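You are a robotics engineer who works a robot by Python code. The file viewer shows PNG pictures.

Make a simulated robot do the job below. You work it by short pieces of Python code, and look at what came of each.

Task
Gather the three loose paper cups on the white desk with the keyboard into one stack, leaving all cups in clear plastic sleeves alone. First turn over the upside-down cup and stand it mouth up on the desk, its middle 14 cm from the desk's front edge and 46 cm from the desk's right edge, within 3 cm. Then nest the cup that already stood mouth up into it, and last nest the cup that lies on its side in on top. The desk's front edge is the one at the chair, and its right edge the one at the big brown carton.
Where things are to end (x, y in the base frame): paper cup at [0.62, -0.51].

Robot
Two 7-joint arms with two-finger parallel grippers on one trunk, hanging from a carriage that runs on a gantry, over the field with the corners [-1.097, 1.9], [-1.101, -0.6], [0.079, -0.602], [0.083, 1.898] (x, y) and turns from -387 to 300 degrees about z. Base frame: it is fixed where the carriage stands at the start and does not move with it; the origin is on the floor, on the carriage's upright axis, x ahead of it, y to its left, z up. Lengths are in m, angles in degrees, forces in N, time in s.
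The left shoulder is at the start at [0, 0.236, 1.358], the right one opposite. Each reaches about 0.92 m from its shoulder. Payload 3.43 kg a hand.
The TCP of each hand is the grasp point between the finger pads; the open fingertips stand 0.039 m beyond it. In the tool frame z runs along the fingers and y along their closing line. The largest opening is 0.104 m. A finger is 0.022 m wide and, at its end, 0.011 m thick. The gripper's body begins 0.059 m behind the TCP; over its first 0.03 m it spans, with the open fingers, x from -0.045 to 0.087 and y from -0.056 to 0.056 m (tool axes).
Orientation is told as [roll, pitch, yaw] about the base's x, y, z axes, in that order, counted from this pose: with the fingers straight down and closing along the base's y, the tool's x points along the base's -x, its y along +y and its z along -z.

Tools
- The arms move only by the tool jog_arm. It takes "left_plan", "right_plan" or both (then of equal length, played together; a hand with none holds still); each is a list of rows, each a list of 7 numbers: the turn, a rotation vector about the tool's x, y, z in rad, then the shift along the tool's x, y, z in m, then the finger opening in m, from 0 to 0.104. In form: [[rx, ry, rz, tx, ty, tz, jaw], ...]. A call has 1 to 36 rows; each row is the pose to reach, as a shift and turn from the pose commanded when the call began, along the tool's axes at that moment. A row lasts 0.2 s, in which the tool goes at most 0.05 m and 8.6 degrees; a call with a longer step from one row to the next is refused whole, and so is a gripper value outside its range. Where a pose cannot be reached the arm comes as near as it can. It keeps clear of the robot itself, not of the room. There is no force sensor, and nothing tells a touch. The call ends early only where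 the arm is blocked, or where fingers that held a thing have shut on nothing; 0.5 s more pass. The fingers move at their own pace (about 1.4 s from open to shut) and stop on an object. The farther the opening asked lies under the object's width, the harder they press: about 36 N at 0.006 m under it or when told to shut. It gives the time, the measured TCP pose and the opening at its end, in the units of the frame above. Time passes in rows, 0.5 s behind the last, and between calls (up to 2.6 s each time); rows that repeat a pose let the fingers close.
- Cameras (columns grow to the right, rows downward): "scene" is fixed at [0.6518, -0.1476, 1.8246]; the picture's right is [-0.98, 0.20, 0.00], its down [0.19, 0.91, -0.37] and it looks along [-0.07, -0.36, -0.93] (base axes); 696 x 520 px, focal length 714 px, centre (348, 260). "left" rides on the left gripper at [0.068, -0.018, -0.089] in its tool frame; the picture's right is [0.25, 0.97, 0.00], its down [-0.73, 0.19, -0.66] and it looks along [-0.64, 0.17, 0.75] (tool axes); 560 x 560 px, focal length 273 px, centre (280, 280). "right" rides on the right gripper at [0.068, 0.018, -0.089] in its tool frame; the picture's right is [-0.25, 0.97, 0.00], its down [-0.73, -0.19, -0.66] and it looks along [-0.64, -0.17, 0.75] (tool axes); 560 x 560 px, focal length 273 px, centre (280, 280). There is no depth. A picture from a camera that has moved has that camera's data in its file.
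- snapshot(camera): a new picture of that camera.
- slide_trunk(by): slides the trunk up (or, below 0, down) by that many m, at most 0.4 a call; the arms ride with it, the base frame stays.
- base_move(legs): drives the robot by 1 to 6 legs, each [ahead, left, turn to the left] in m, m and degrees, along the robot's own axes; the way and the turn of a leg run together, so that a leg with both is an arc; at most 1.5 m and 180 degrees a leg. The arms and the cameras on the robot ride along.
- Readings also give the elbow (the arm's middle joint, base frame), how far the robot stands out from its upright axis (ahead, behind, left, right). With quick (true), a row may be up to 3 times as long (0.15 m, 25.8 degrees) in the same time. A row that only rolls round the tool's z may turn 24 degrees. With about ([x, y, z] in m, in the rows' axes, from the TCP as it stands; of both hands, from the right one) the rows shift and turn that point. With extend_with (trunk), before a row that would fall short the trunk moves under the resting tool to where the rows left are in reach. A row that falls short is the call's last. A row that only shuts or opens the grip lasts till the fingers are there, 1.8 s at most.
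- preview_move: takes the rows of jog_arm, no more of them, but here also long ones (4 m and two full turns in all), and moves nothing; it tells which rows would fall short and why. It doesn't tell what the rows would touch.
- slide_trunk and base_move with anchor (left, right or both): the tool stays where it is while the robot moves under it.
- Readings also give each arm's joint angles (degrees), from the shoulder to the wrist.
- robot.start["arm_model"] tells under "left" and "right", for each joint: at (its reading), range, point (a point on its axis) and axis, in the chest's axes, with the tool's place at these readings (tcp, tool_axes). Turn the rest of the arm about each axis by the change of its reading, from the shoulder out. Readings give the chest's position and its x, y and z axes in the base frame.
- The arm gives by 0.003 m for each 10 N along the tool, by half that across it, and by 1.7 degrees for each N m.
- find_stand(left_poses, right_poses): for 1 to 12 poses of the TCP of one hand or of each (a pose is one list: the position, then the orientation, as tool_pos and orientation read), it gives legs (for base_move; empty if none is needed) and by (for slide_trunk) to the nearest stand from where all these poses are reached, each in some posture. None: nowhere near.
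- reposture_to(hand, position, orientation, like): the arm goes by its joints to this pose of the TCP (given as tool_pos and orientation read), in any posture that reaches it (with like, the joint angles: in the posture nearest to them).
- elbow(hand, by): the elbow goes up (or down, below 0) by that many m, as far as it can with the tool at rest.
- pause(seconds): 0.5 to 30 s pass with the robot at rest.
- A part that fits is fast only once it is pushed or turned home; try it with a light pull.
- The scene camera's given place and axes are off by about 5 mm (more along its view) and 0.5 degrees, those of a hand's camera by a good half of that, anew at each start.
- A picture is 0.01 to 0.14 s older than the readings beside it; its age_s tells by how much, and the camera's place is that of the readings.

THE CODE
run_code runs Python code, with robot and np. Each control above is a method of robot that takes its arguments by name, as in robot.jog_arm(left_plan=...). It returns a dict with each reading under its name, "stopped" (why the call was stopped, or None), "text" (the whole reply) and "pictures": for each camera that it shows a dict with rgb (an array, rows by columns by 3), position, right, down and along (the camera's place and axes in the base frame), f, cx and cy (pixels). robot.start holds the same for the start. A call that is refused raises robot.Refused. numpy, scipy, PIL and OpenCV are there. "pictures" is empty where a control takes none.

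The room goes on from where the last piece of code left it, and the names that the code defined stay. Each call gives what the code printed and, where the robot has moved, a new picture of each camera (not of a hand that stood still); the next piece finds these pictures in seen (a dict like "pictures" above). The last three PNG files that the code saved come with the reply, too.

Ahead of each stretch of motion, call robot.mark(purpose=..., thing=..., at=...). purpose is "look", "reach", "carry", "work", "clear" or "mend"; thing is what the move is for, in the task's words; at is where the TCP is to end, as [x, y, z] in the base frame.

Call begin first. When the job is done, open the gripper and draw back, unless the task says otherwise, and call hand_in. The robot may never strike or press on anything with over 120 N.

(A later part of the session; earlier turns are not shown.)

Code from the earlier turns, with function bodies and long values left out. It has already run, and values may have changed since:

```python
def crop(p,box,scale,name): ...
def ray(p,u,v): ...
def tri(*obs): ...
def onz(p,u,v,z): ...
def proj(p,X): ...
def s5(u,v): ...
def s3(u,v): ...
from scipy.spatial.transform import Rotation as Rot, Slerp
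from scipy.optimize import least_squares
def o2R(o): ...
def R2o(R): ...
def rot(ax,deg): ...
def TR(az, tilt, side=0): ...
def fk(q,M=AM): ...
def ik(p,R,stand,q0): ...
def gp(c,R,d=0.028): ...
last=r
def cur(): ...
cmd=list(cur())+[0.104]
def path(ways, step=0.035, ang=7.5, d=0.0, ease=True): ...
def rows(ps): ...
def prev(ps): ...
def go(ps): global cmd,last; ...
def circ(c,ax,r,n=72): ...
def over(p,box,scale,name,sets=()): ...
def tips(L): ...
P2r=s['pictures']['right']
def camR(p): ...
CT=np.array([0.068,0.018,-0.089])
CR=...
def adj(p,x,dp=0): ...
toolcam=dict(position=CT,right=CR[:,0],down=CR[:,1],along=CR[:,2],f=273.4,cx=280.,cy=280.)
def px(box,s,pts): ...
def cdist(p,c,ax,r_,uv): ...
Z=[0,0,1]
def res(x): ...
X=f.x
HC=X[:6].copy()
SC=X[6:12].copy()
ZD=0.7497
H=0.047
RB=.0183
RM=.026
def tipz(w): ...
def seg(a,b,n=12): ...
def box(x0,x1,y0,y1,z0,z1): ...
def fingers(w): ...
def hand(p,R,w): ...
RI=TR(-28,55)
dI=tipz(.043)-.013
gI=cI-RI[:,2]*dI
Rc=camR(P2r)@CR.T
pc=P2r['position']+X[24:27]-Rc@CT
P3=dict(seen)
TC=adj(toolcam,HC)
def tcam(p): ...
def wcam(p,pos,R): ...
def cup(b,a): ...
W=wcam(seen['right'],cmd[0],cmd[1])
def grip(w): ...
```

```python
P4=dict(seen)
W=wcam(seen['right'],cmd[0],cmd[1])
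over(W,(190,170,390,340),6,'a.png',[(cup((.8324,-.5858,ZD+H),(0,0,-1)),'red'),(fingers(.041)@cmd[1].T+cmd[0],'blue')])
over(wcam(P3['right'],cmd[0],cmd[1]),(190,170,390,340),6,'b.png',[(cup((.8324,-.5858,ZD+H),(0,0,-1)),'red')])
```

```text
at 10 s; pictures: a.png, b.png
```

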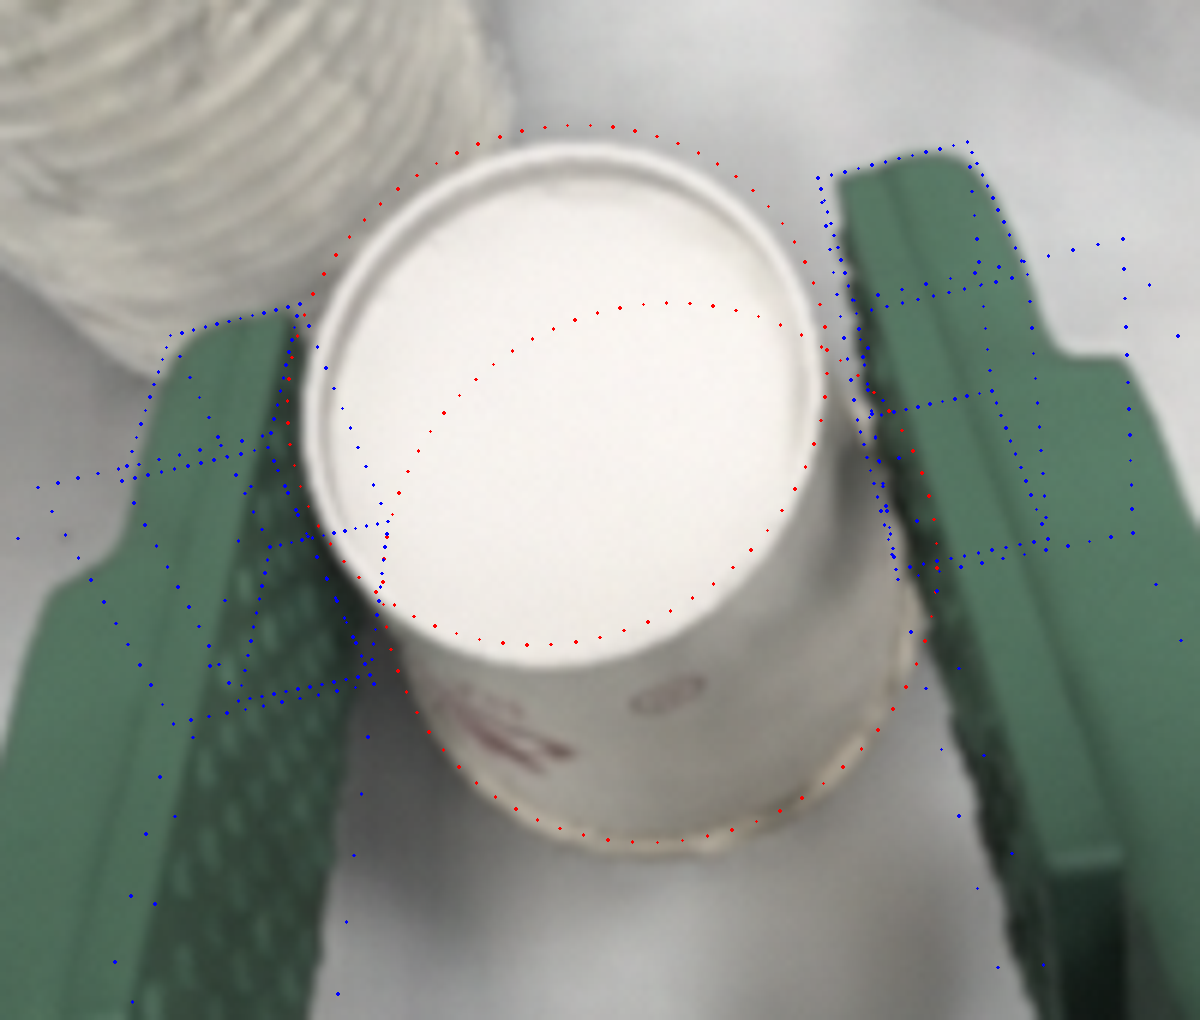

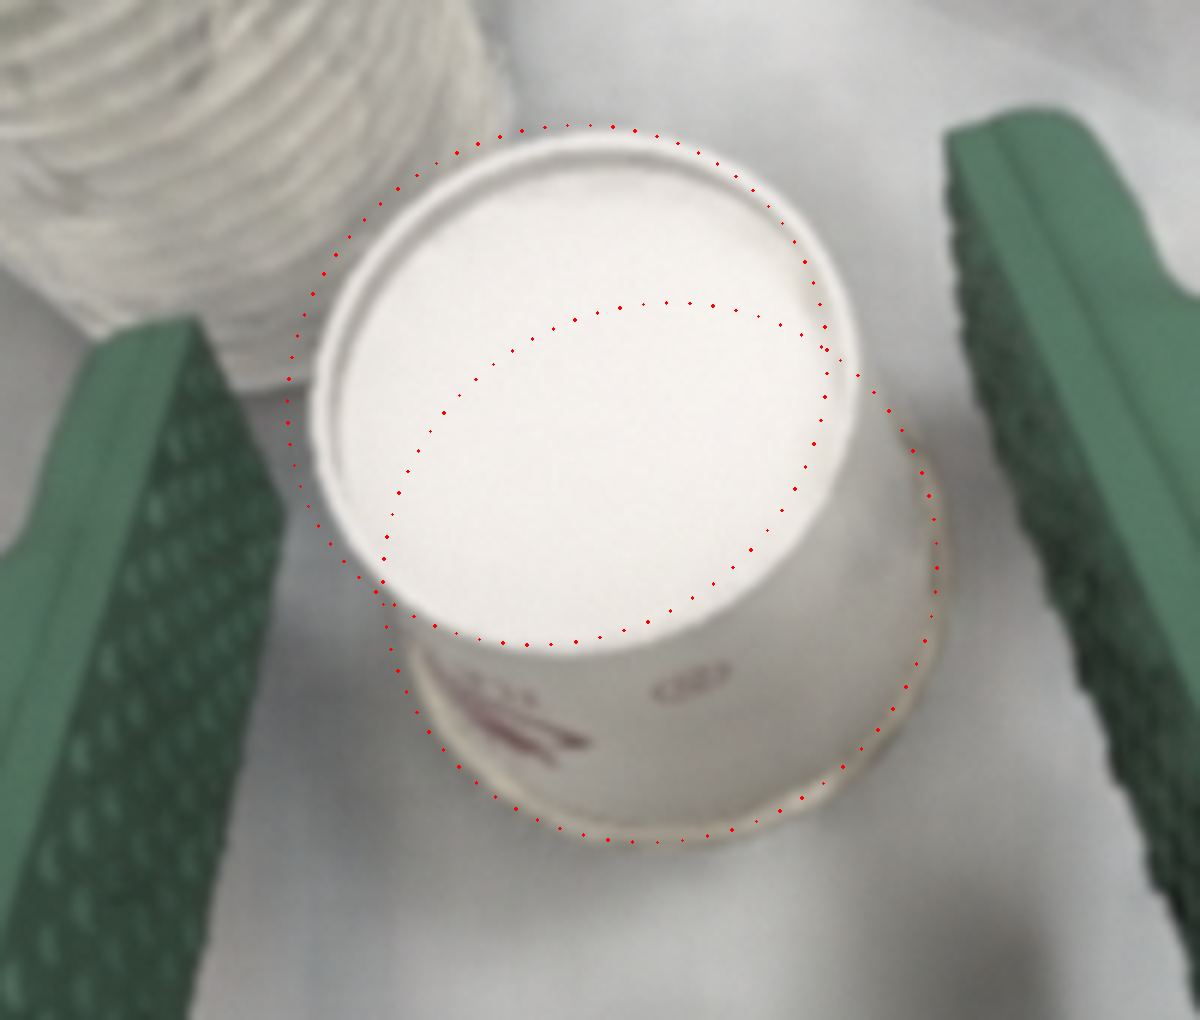

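```python
LAY=np.array([0.68,-0.478,ZD+0.0212]);RL=TR(-28,-44)
pl=path([((0.80,-0.562,0.803),TR(-28,48),.041),((0.72,-0.503,0.812),TR(-28,8),.041),((0.684,-0.48,0.793),TR(-28,-33),.041),(LAY,RL,.041)],d=dI,step=.025)
prev(pl);print(len(pl))
robot.mark(purpose='carry',thing='upside-down paper cup',at=[float(x) for x in pl[-1][0]])
go(pl[:7]);rest=pl[7:]
```

```text
every row is in reach
16
rows 7 stopped None t 11.7 pos [ 0.7279 -0.5061  0.8245] err [ 0.0003  0.0028 -0.0009] angerr [-0.2482  0.149   0.1198] w 0.0405 [69.6, -31.5, 52.8, 66.4, 146.1, 88.6, 4.1] [0.3024, -0.4869, 1.0828] chest z 1.3586
{"right joints allow a turn about the tool's z of": [170.0, -180.0]}
at 12 s; pictures: scene, right
```

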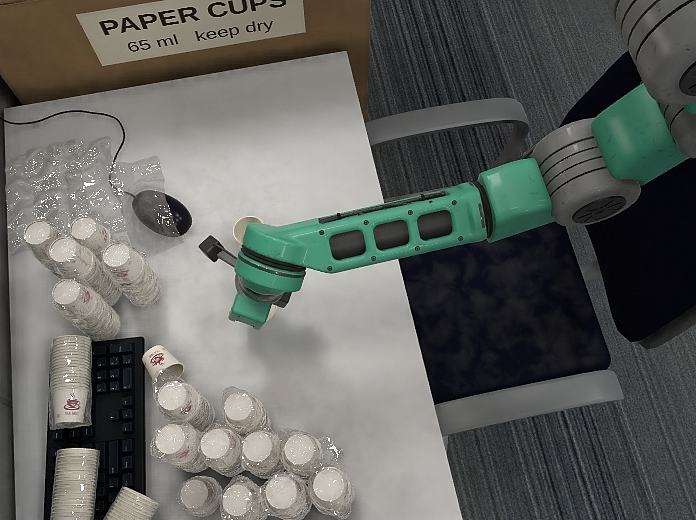

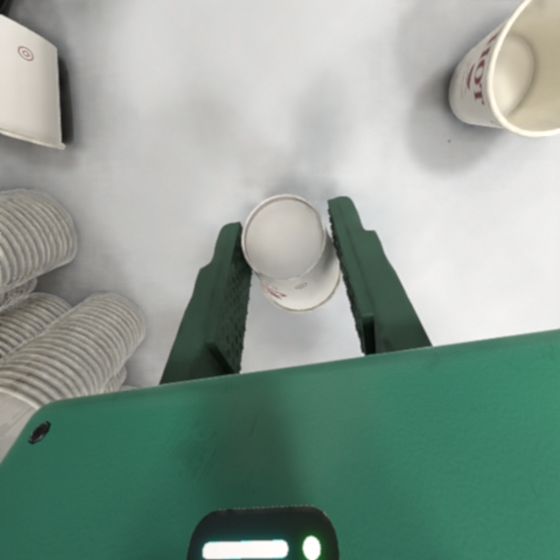

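```python
P5=dict(seen);L5=last
go(rest)
```

```text
rows 9 stopped None t 14.1 pos [ 0.6879 -0.4828  0.7811] err [-0.0008 -0.0002 -0.    ] angerr [-0.0489  0.366   0.109 ] w 0.0405 [77.8, 22.4, 28.1, 13.1, 145.4, 133.6, -30.0] [0.5028, -0.5116, 1.1389] chest z 1.3586
{"right joints allow a turn about the tool's z of": [210.0, -140.0]}
at 14 s; pictures: scene, right
```

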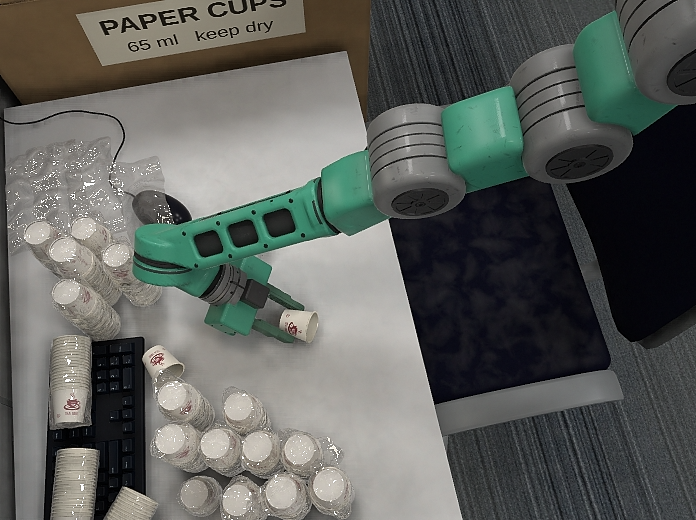

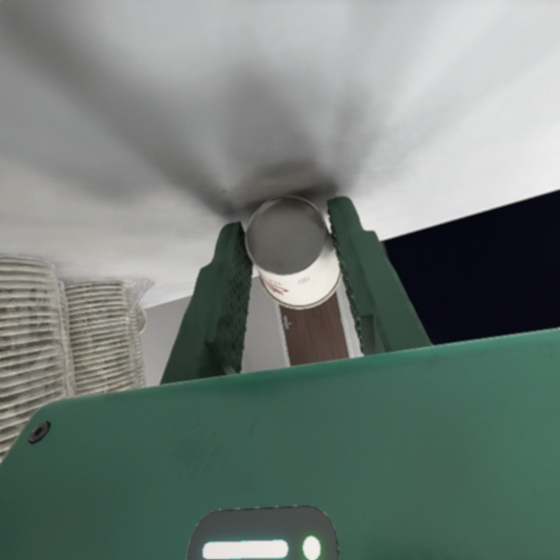

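```python
P6=dict(seen);L6=last
bt=RI.T@(np.array([.8324,-.5858,ZD+H])-gI);at_=RI.T@np.array([0,0,-1.])
b=cmd[0]+cmd[1]@bt;a=cmd[1]@at_;print(b,a)
W=wcam(seen['right'],cmd[0],cmd[1])
over(W,(190,170,390,340),6,'a.png',[(cup(b,a),'red')])
over(adj(seen['scene'],SC),(240,280,340,370),10,'b.png',[(cup(b,a),'red'),(fingers(.041)@cmd[1].T+cmd[0],'blue')])
```

```text
[ 0.6931 -0.485   0.7686] [-0.8721  0.4637  0.1564]
at 14 s; pictures: a.png, b.png
```

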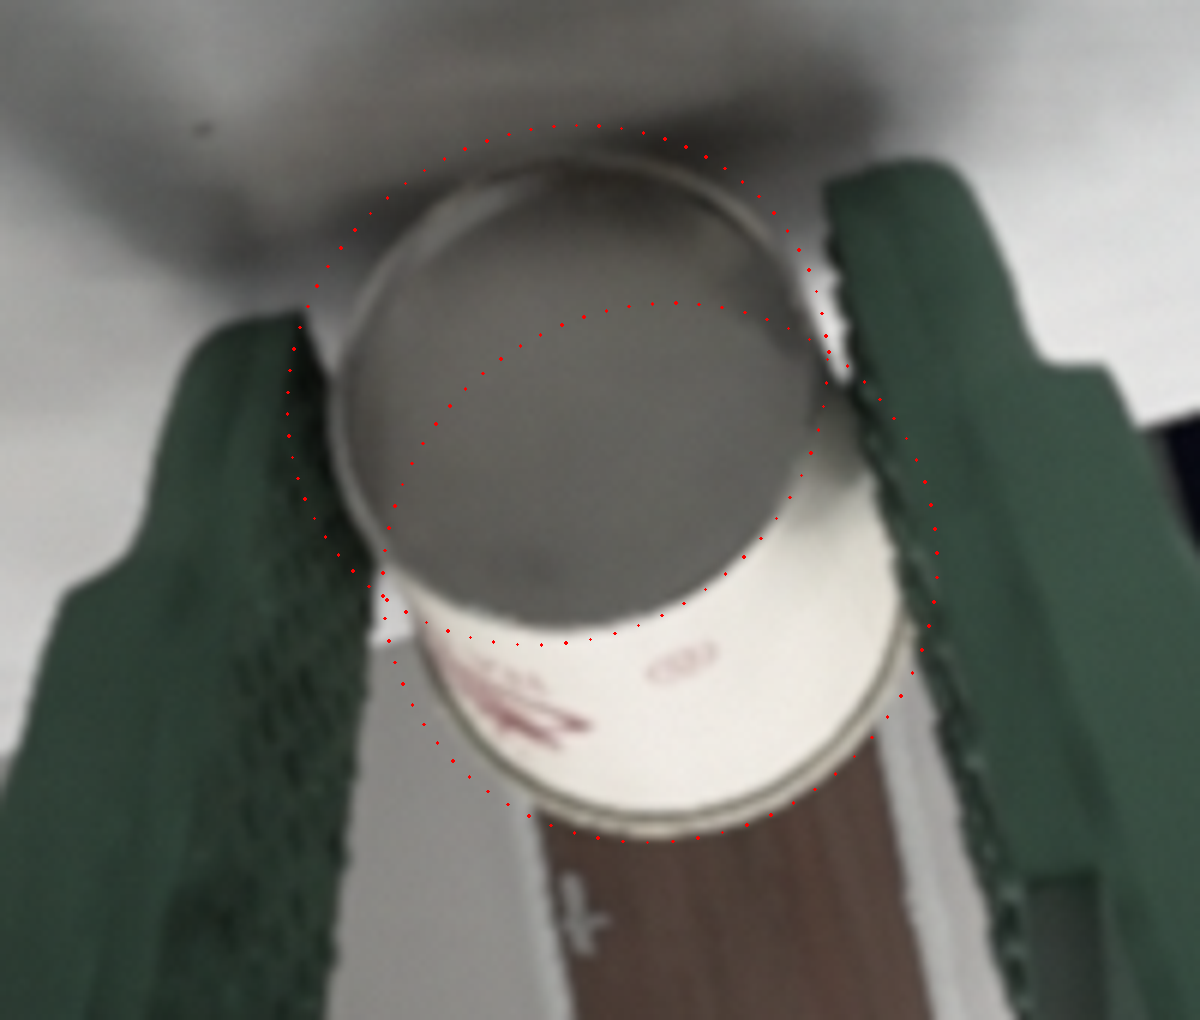

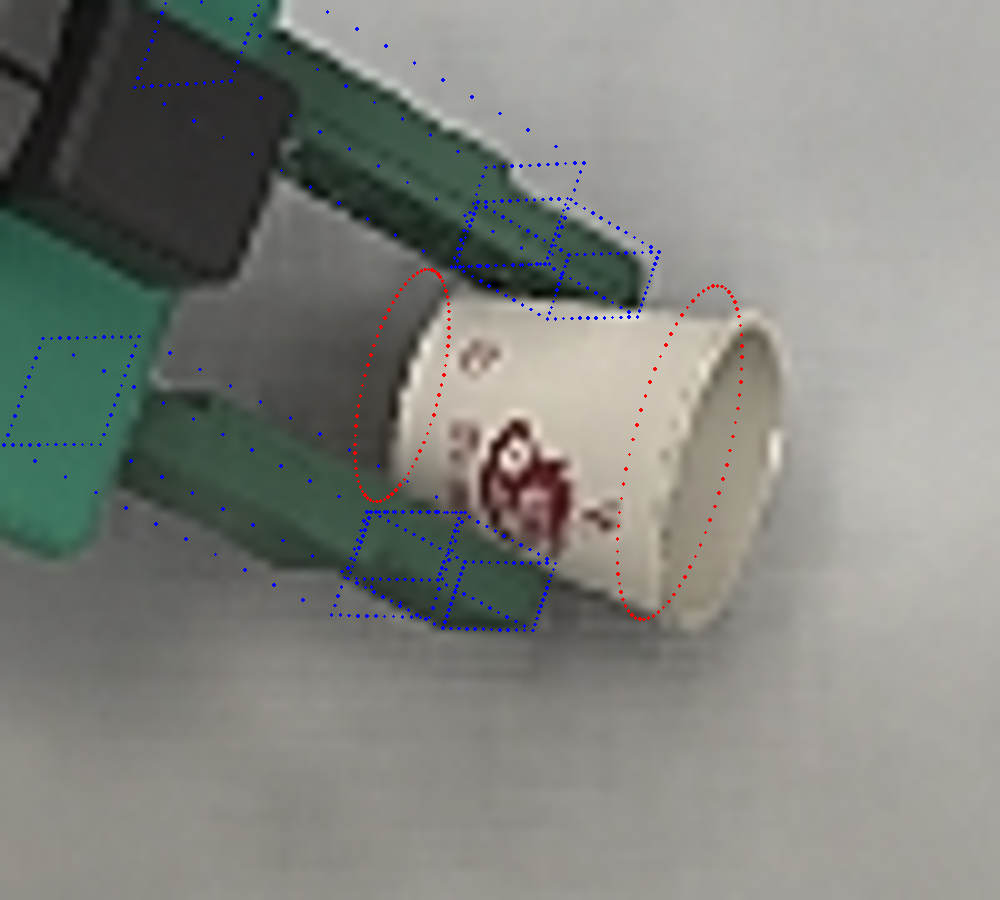

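```python
b=np.array([.687,-.4815,ZD+.018]);a=np.array([-.871,.463,.165]);m=b+a*(H-.001)
RG=TR(-28,45);dG=tipz(.0485)-.012;cG=m-a*.004
robot.mark(purpose='clear',thing='upside-down paper cup',at=[float(x) for x in cmd[0]])
grip(0.05)
robot.mark(purpose='reach',thing='upside-down paper cup',at=[float(x) for x in cG-RG[:,2]*dG])
pl=path([((0.682,-0.479,0.786),TR(-28,-25),.072),((0.66,-0.467,0.798),TR(-28,15),.072),(cG-RG[:,2]*.018,RG,.072)],d=dG)
prev(pl);go(pl)
```

```text
rows 1 stopped None t 14.8 pos [ 0.6885 -0.4818  0.7807] err [-0.0002  0.0008 -0.0004] angerr [-0.0961  0.2778  0.1088] w 0.0499 [77.8, 22.8, 27.6, 13.1, 145.5, 133.4, -29.9] [0.5047, -0.5121, 1.1351] chest z 1.3586
{"right joints allow a turn about the tool's z of": [210.0, -140.0]}
every row is in reach
rows 13 stopped None t 17.9 pos [ 0.6305 -0.4514  0.7982] err [ 0.0015 -0.0007 -0.0007] angerr [-0.0156  0.1215  0.0294] w 0.0718 [42.9, -51.2, 39.3, 85.6, 116.9, 63.9, 59.5] [0.1888, -0.5452, 1.0928] chest z 1.3586
{"right joints allow a turn about the tool's z of": [110.0, -240.0]}
at 18 s; pictures: scene, right
```

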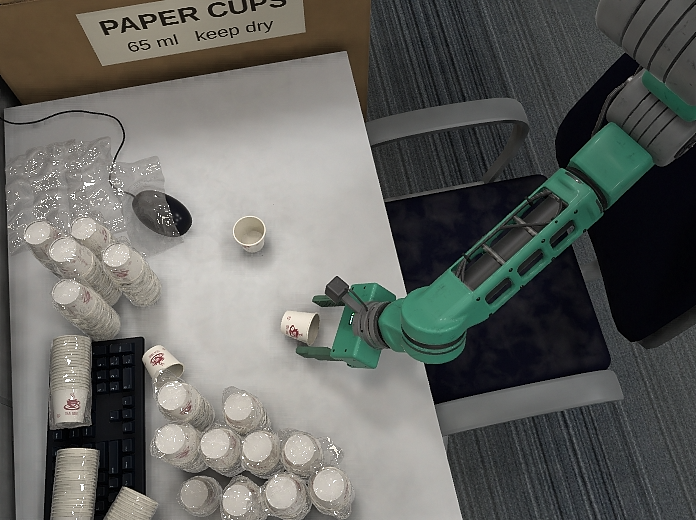

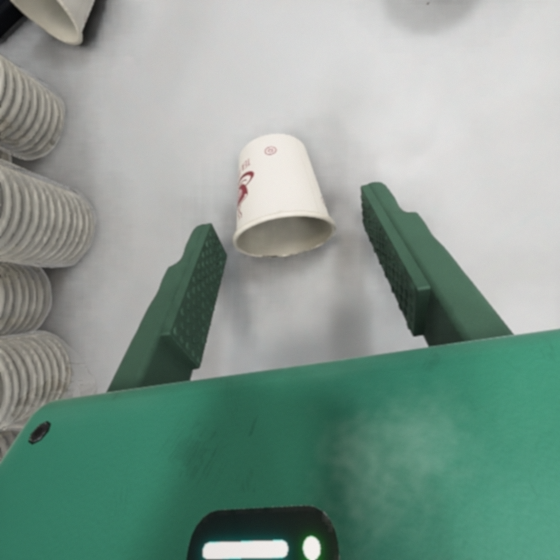

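```python
P7=dict(seen);L7=last
def est():
    p1,R1=cur();R2=camR(seen['right'])@CR.T;p2=seen['right']['position']-R2@CT
    return (p1*2+p2)/3,Rot.from_matrix(np.array([R1,R2,cmd[1]])).mean().as_matrix()
E7=est();print(E7[0]-cmd[0])
W=wcam(seen['right'],*E7)
over(W,(200,110,380,280),6,'a.png',[(cup(b,a),'red')])
over(adj(seen['scene'],SC),(260,280,360,370),10,'b.png',[(cup(b,a),'red'),(fingers(.072)@E7[1].T+E7[0],'blue')])
```

```text
[ 0.0018 -0.0006 -0.0005]
at 18 s; pictures: a.png, b.png
```

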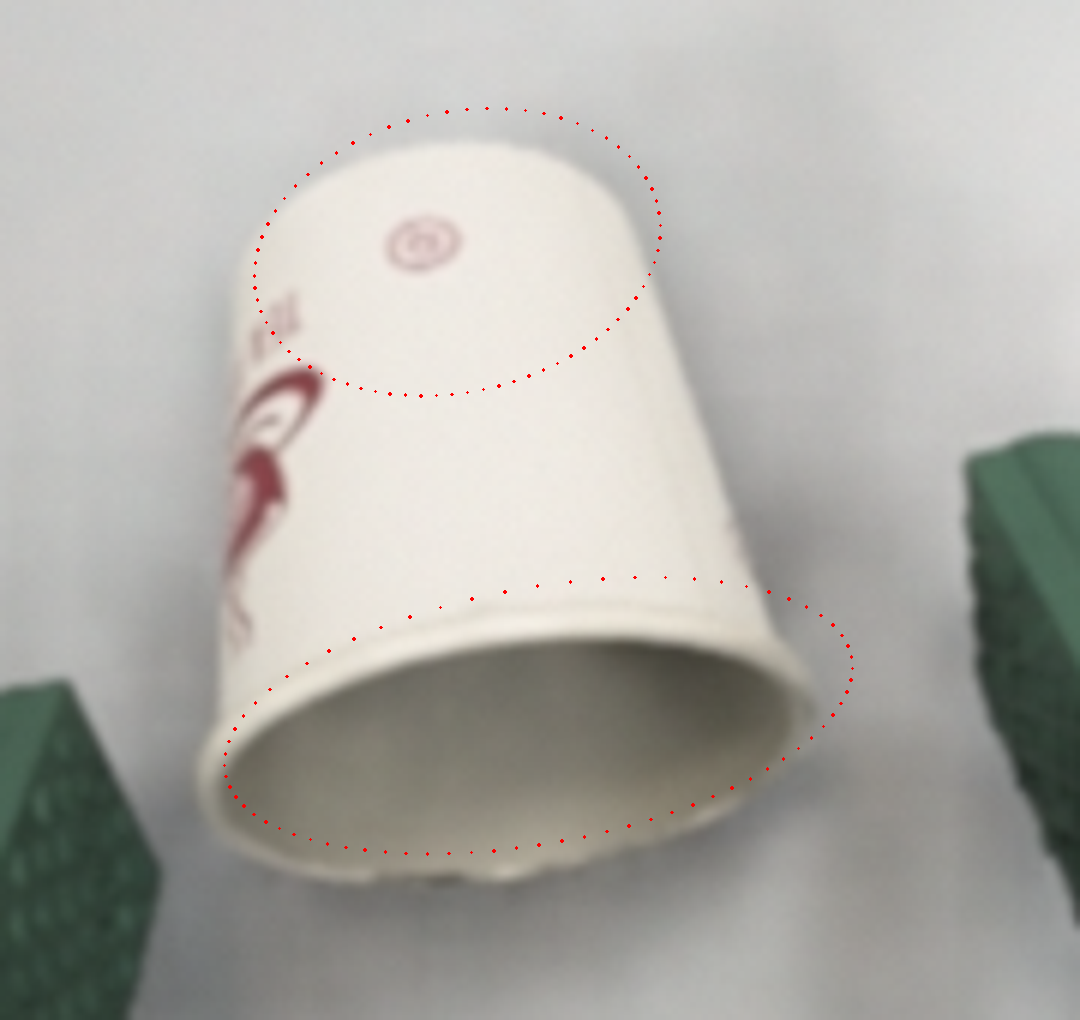

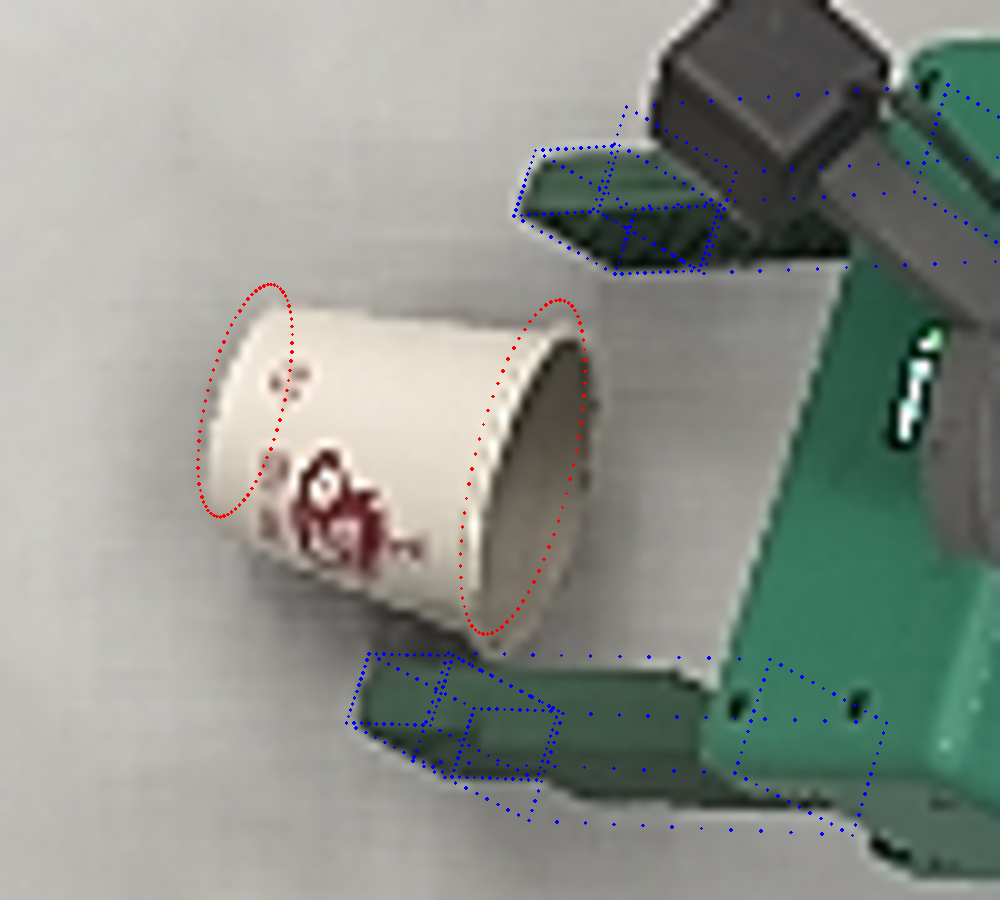

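```python
def axis(az,el): az,el=np.radians([az,el]);return np.array([np.cos(az)*np.cos(el),np.sin(az)*np.cos(el),np.sin(el)])
def fitcup(obs,b0,a0,extra=None):
    a0=np.array(a0,float);a0/=np.linalg.norm(a0);e1=np.cross(a0,[.3,.5,.1]);e1/=np.linalg.norm(e1);e2=np.cross(a0,e1)
    def ba(x): a=a0+e1*x[3]*20+e2*x[4]*20;return x[:3],a/np.linalg.norm(a)
    def f(x):
        b,a=ba(x);o=[]
        for cam,kind,uv in obs:
            c,r_={'b':(b,RB),'m':(b+a*(H-.0012),RM),'i':(b+a*(H-.0007),.0235)}[kind];o.append(cdist(cam,c,a,r_,uv))
        if extra: o.append(np.atleast_1d(extra(b,a)))
        return np.concatenate(o)
    q=least_squares(f,np.r_[b0,0,0],x_scale=.001);b,a=ba(q.x);print('b',b,'a',a,'az',np.degrees(np.arctan2(a[1],a[0])),'el',np.degrees(np.arcsin(a[2])),'rms',q.fun.std());return b,a
Sx=adj(seen['scene'],SC)
oh=[(W,'b',px((200,110),6,[(245,255),(300,192),(380,152),(470,140),(550,158),(615,205)])),(W,'m',px((200,110),6,[(197,780),(225,838),(320,880),(510,877),(690,830),(780,770),(814,712)])),(W,'i',px((200,110),6,[(300,710),(430,660),(580,638),(700,648)]))]
os_=[(Sx,'b',px((260,280),10,[(205,480),(215,410),(245,335),(280,305)])),(Sx,'m',px((260,280),10,[(565,322),(598,390),(585,510),(545,610),(495,655)]))]
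fitcup(oh,b,a);b,a=fitcup(oh+os_,b,a)
```

```text
b [ 0.6861 -0.478   0.768 ] a [-0.8673  0.4665  0.1735] az 151.72555773884076 el 9.990468082318387 rms 0.5207507940619592
b [ 0.6861 -0.478   0.768 ] a [-0.8669  0.4667  0.1749] az 151.7024516898665 el 10.074608970861135 rms 0.47366534300686863
at 18 s; pictures: none, as the robot has not moved
```

```python
cmd[0]=E7[0]
m=b+a*(H-.001);cG=m-a*.004;gG=cG-RG[:,2]*dG
robot.mark(purpose='reach',thing='upside-down paper cup',at=[float(x) for x in gG])
pl=path([(gG,RG,.062)],step=.012)
go(pl+[(gG,RG,.048)])
```

```text
rows 4 stopped None t 19.6 pos [ 0.6385 -0.4532  0.7871] err [-0.001  -0.0002  0.0002] angerr [0.0312 0.2099 0.0294] w 0.0485 [44.2, -48.7, 38.5, 83.1, 117.3, 62.2, 59.8] [0.1942, -0.5342, 1.0874] chest z 1.3586
{"right joints allow a turn about the tool's z of": [110.0, -240.0]}
at 20 s; pictures: scene, right
```

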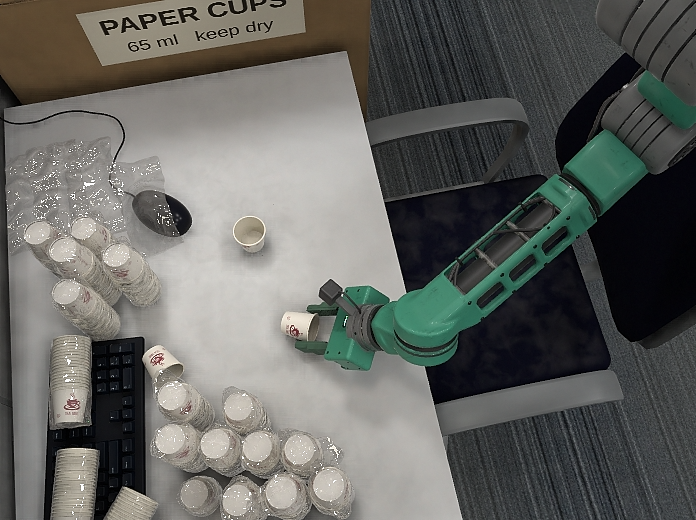

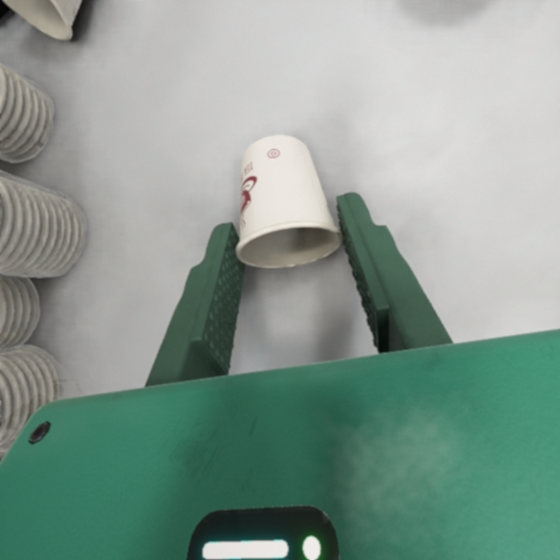

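```python
P8=dict(seen);E8=est();print(E8[0]-cmd[0])
W=wcam(seen['right'],*E8)
over(W,(200,120,380,290),6,'a.png',[(cup(b,a),'red'),(fingers(.0485)@E8[1].T+E8[0],'blue')])
```

```text
[-0.0011 -0.0002  0.0001]
at 20 s; pictures: a.png
```

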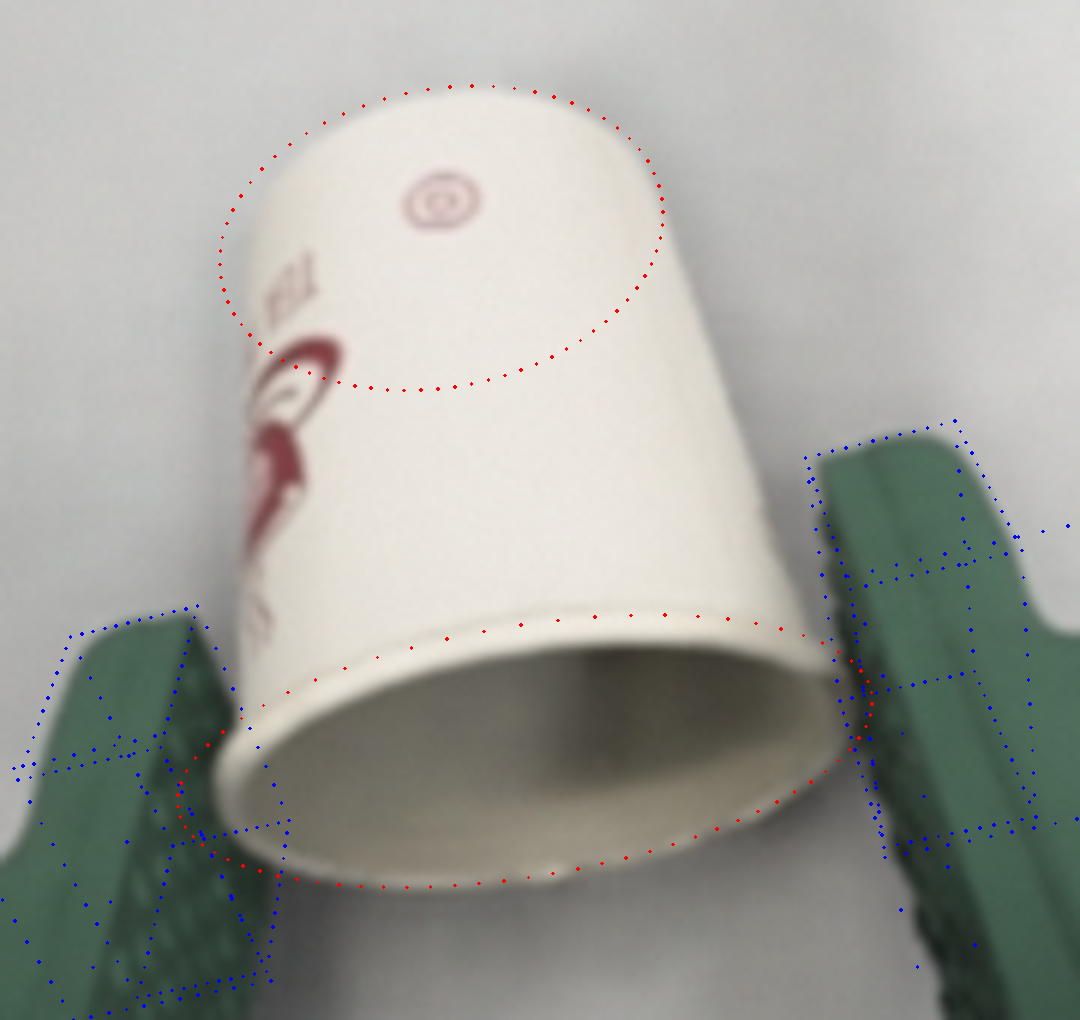

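```python
bt=E8[1].T@(b-E8[0]);at_=E8[1].T@a;bt[1]=0;print(bt,at_)
T=np.array([0.624,-0.511,ZD]);RS=TR(-20,-35);print(RS@at_)
gS=T-RS@bt;cS=gS+RS[:,2]*dG
pl=path([(cG+[-.003,-.006,.022],TR(-27,32),.048),((.63,-.497,cS[2]+.02),TR(-22,-15),.048),(cS+[0,0,.008],RS,.048)],d=dG,step=.02)
print([round(float((cup(p+R@bt,R@at_))[:,2].min()-ZD),3) for p,R,j in pl]);prev(pl)
robot.mark(purpose='carry',thing='upside-down paper cup',at=[float(x) for x in gS])
go(pl)
```

```text
[0.0247 0.     0.0513] [-0.5735 -0.0049 -0.8192]
[0.0018 0.0046 1.    ]
[0.006, 0.014, 0.014, 0.015, 0.015, 0.015, 0.016, 0.016, 0.016, 0.014, 0.01, 0.008]
every row is in reach
rows 12 stopped None t 22.4 pos [ 0.6305 -0.5133  0.8152] err [-0.0022  0.0009  0.0013] angerr [ 0.2563  0.226  -0.1151] w 0.0481 [79.5, -14.2, 59.7, 30.8, 130.1, 144.1, -45.3] [0.3915, -0.5029, 1.1169] chest z 1.3586
{"right joints allow a turn about the tool's z of": [230.0, -130.0]}
at 22 s; pictures: scene, right
```

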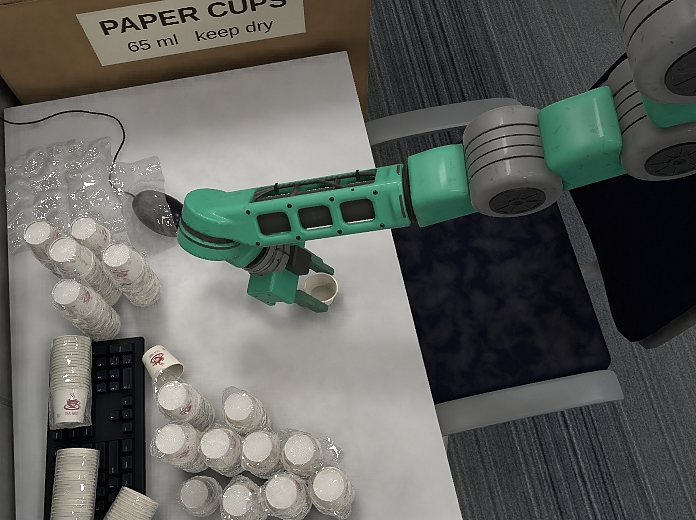

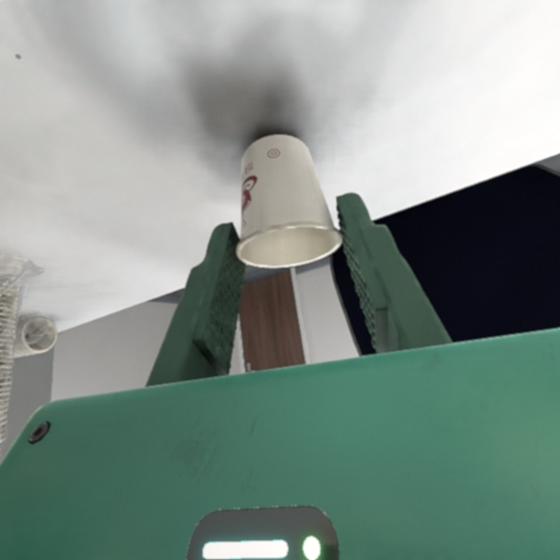

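```python
E=est();print(E[0]-cmd[0]);cmd[0]=(E[0]*2+cmd[0])/3
g=np.array([cmd[0][0],cmd[0][1],gS[2]]);cS=g+RS[:,2]*dG
go(path([(g,RS,.048)],step=.009))
robot.mark(purpose='clear',thing='upside-down paper cup',at=[float(x) for x in g])
grip(.064)
RU=TR(-25,0);U=np.array([.7162,-.6285,ZD]);gU=U+[0,0,H-.006+tipz(.048)]
robot.mark(purpose='reach',thing='paper cup that stood mouth up',at=[float(x) for x in gU])
pl=path([(cS+[.012,-.006,.04],TR(-21,-27),.07),((.69,-.60,ZD+.095),TR(-24,-6),.07),(gU+[0,0,.02-dG],RU,.07)],d=dG,step=.028)
print([((p+R[:,2]*tipz(j)).round(3)) for p,R,j in pl]);prev(pl);go(pl)
```

```text
[-0.0016  0.0007  0.0012]
rows 2 stopped None t 23.2 pos [ 0.632  -0.5142  0.8067] err [ 0.0004 -0.0005  0.0008] angerr [ 0.1112  0.0659 -0.1574] w 0.0484 [79.5, -13.0, 57.3, 31.2, 131.5, 142.1, -43.8] [0.3986, -0.5017, 1.112] chest z 1.3587
{"right joints allow a turn about the tool's z of": [230.0, -130.0]}
rows 1 stopped None t 24.0 pos [ 0.63   -0.5138  0.8048] err [-0.0016 -0.0001 -0.0011] angerr [ 0.1111  0.066  -0.0574] w 0.0639 [79.5, -13.1, 57.2, 31.3, 131.6, 141.9, -43.7] [0.3969, -0.5029, 1.1135] chest z 1.3586
{"right joints allow a turn about the tool's z of": [230.0, -130.0]}
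[array([ 0.619, -0.509,  0.797]), array([ 0.628, -0.514,  0.818]), array([ 0.641, -0.528,  0.823]), array([ 0.657, -0.553,  0.826]), array([ 0.675, -0.581,  0.828]), array([ 0.692, -0.603,  0.828]), array([ 0.709, -0.621,  0.815]), array([ 0.716, -0.628,  0.807])]
every row is in reach
rows 8 stopped None t 26.1 pos [ 0.7167 -0.6283  0.8402] err [0.0005 0.0002 0.0013] angerr [-0.1812  0.0847 -0.1   ] w 0.0701 [89.1, -20.5, 57.1, 52.3, 145.3, 107.9, -27.8] [0.3586, -0.5067, 1.1001] chest z 1.358
{"right joints allow a turn about the tool's z of": [200.0, -150.0]}
at 26 s; pictures: scene, right
```

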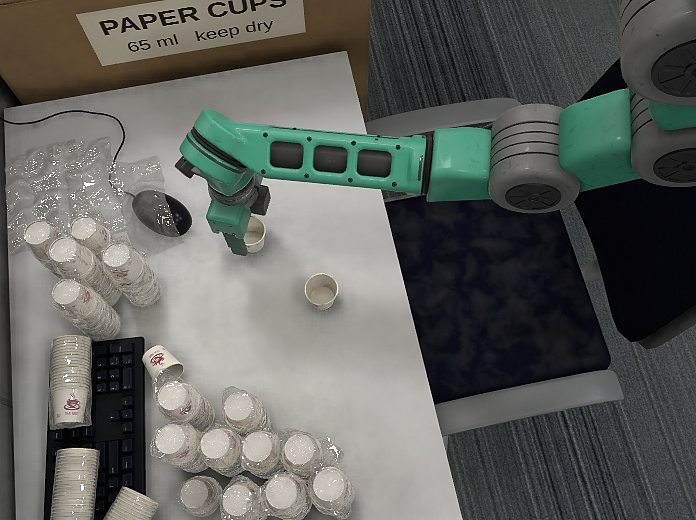

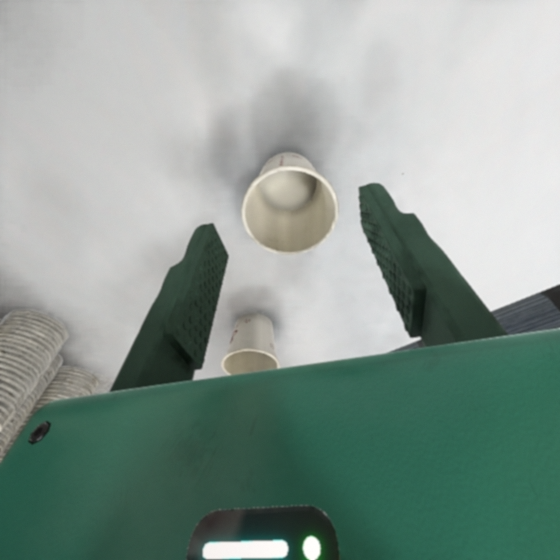

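```python
P9=dict(seen);E9=est();print(E9[0]-cmd[0])
W=wcam(seen['right'],*E9);Sx=adj(seen['scene'],SC)
over(W,(190,140,380,390),5,'a.png',[(cup(U,Z),'red'),(cup(T,Z),'red')])
over(Sx,(220,200,350,320),9,'b.png',[(cup(U,Z),'red'),(cup(T,Z),'red'),(fingers(.07)@E9[1].T+E9[0],'blue')])
```

```text
[0.0008 0.0002 0.0009]
at 26 s; pictures: a.png, b.png
```

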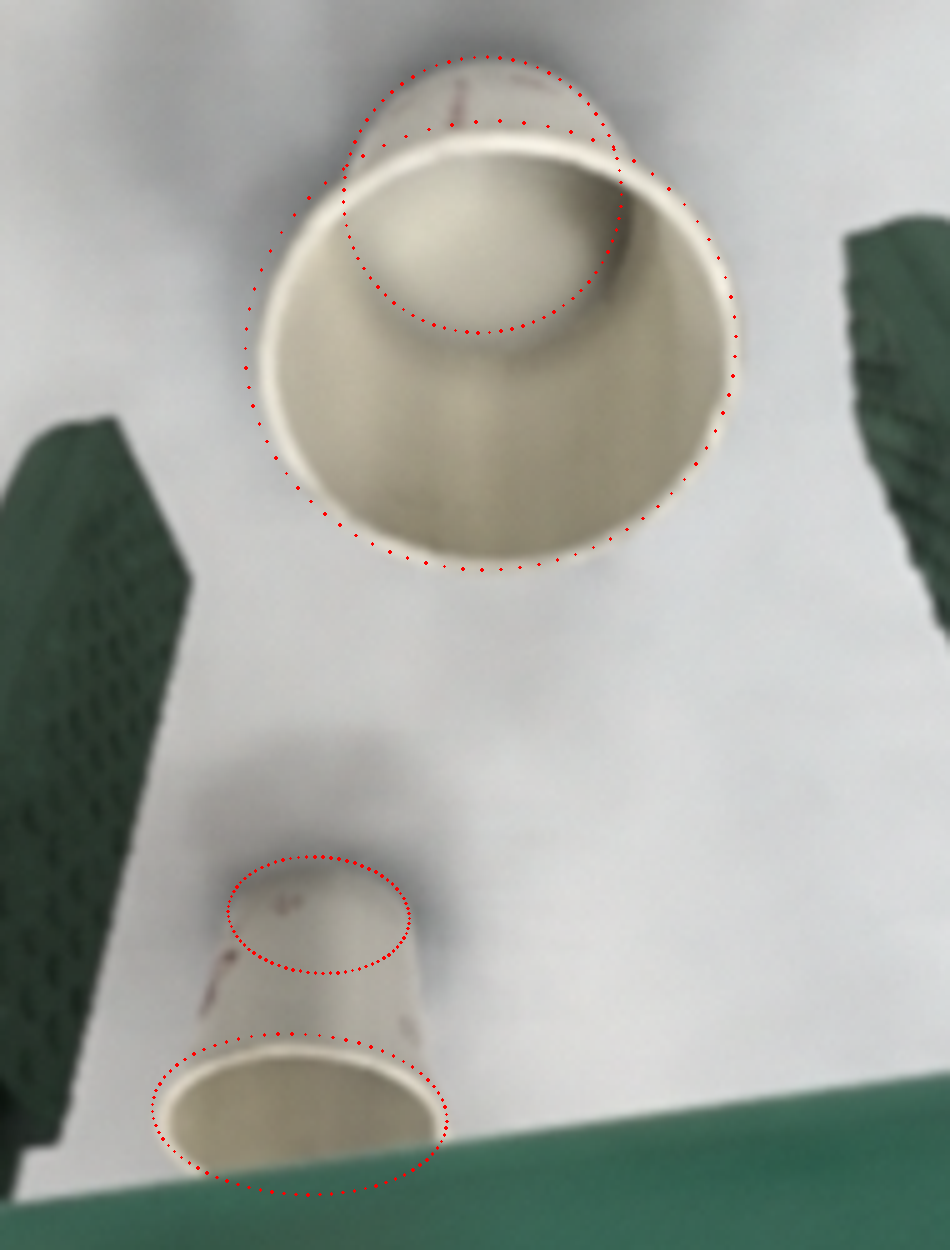

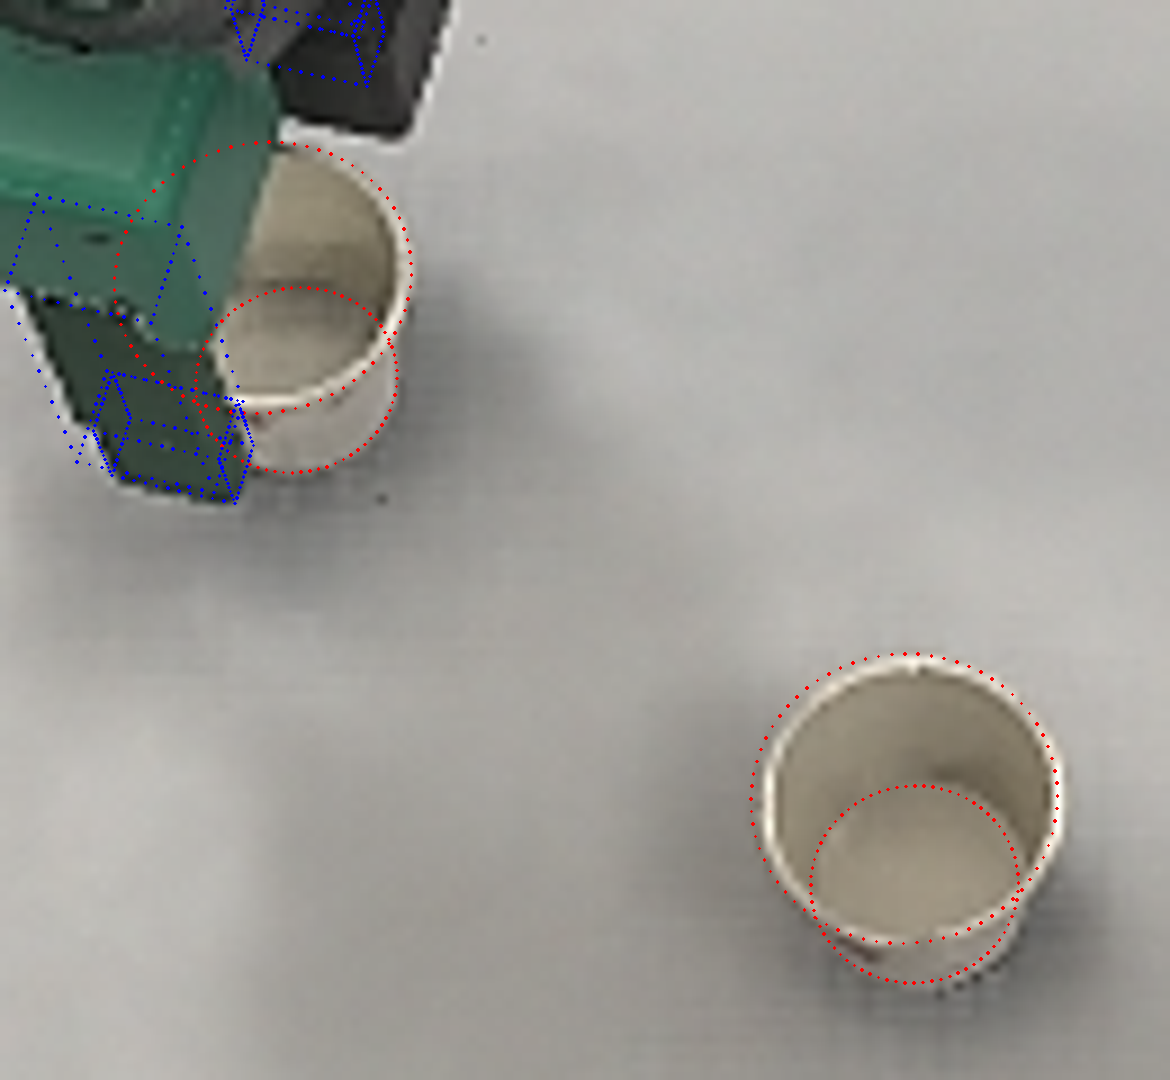

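```python
cmd[0]=(E9[0]*2+cmd[0])/3
U=np.array([.7155,-.6288,ZD]);T=np.array([.6226,-.5108,ZD]);gU=U+[0,0,H-.006+tipz(.048)]
go(path([(gU,RU,.064)],step=.012)+[(gU,RU,.048)])
print(last['right_width']);Pg=last['pictures'];
robot.mark(purpose='carry',thing='paper cup that stood mouth up',at=[float(x) for x in gU-U+T+[0,0,.007]])
off=gU-U
pl=path([(gU+[-.006,.008,.035],RU,.048),(T+off+[.04,-.05,.062],RU,.048),(T+off+[0,0,.058],RU,.048)],step=.025)
print([(p-off-T).round(3) for p,R,j in pl]);go(pl)
```

```text
rows 4 stopped None t 28.8 pos [ 0.7165 -0.6287  0.817 ] err [ 0.001   0.0001 -0.0019] angerr [-0.1812  0.0847 -0.1   ] w 0.0479 [89.2, -18.9, 54.1, 51.0, 147.1, 104.2, -26.2] [0.3612, -0.509, 1.0912] chest z 1.358
{"right joints allow a turn about the tool's z of": [200.0, -150.0]}
0.0479
[array([ 0.092, -0.116,  0.014]), array([ 0.087, -0.11 ,  0.034]), array([ 0.079, -0.099,  0.046]), array([ 0.065, -0.081,  0.055]), array([ 0.049, -0.061,  0.061]), array([ 0.035, -0.043,  0.062]), array([ 0.021, -0.026,  0.062]), array([ 0.007, -0.008,  0.06 ]), array([0.   , 0.   , 0.058])]
rows 9 stopped None t 31.1 pos [ 0.623  -0.5105  0.8758] err [ 0.0004  0.0003 -0.0011] angerr [-0.2235 -0.0059 -0.1002] w 0.0484 [74.7, -49.9, 63.5, 80.0, 141.9, 114.5, -16.9] [0.2461, -0.4839, 1.1067] chest z 1.358
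{"right joints allow a turn about the tool's z of": [190.0, -160.0]}
at 31 s; pictures: scene, right
```

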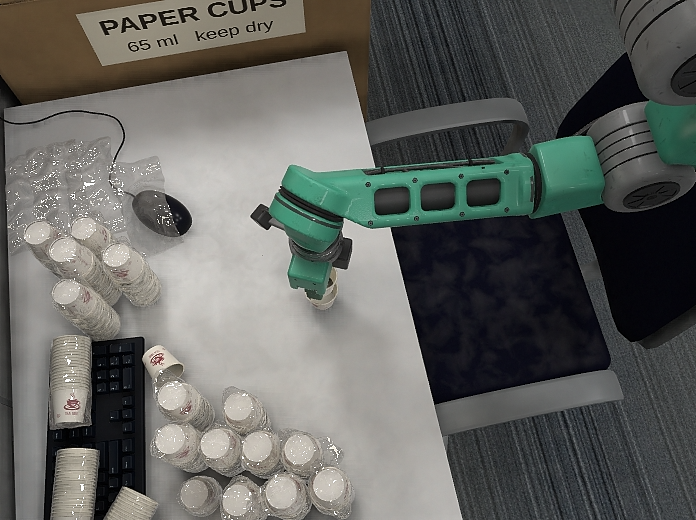

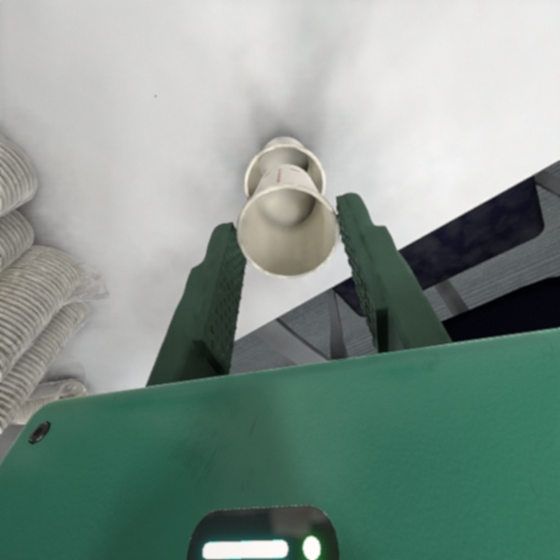

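```python
P10=dict(seen);E10=est();print(E10[0]-cmd[0])
W=wcam(seen['right'],*E10);Sx=adj(seen['scene'],SC)
over(W,(205,120,375,290),7,'a.png',[(cup(E10[0]-off,Z),'red'),(cup(T,Z),'blue')])
over(Sx,(285,250,355,320),12,'b.png',[(cup(E10[0]-off,Z),'red'),(cup(T,Z),'blue')])
```

```text
[ 0.0006  0.0004 -0.0012]
at 31 s; pictures: a.png, b.png
```

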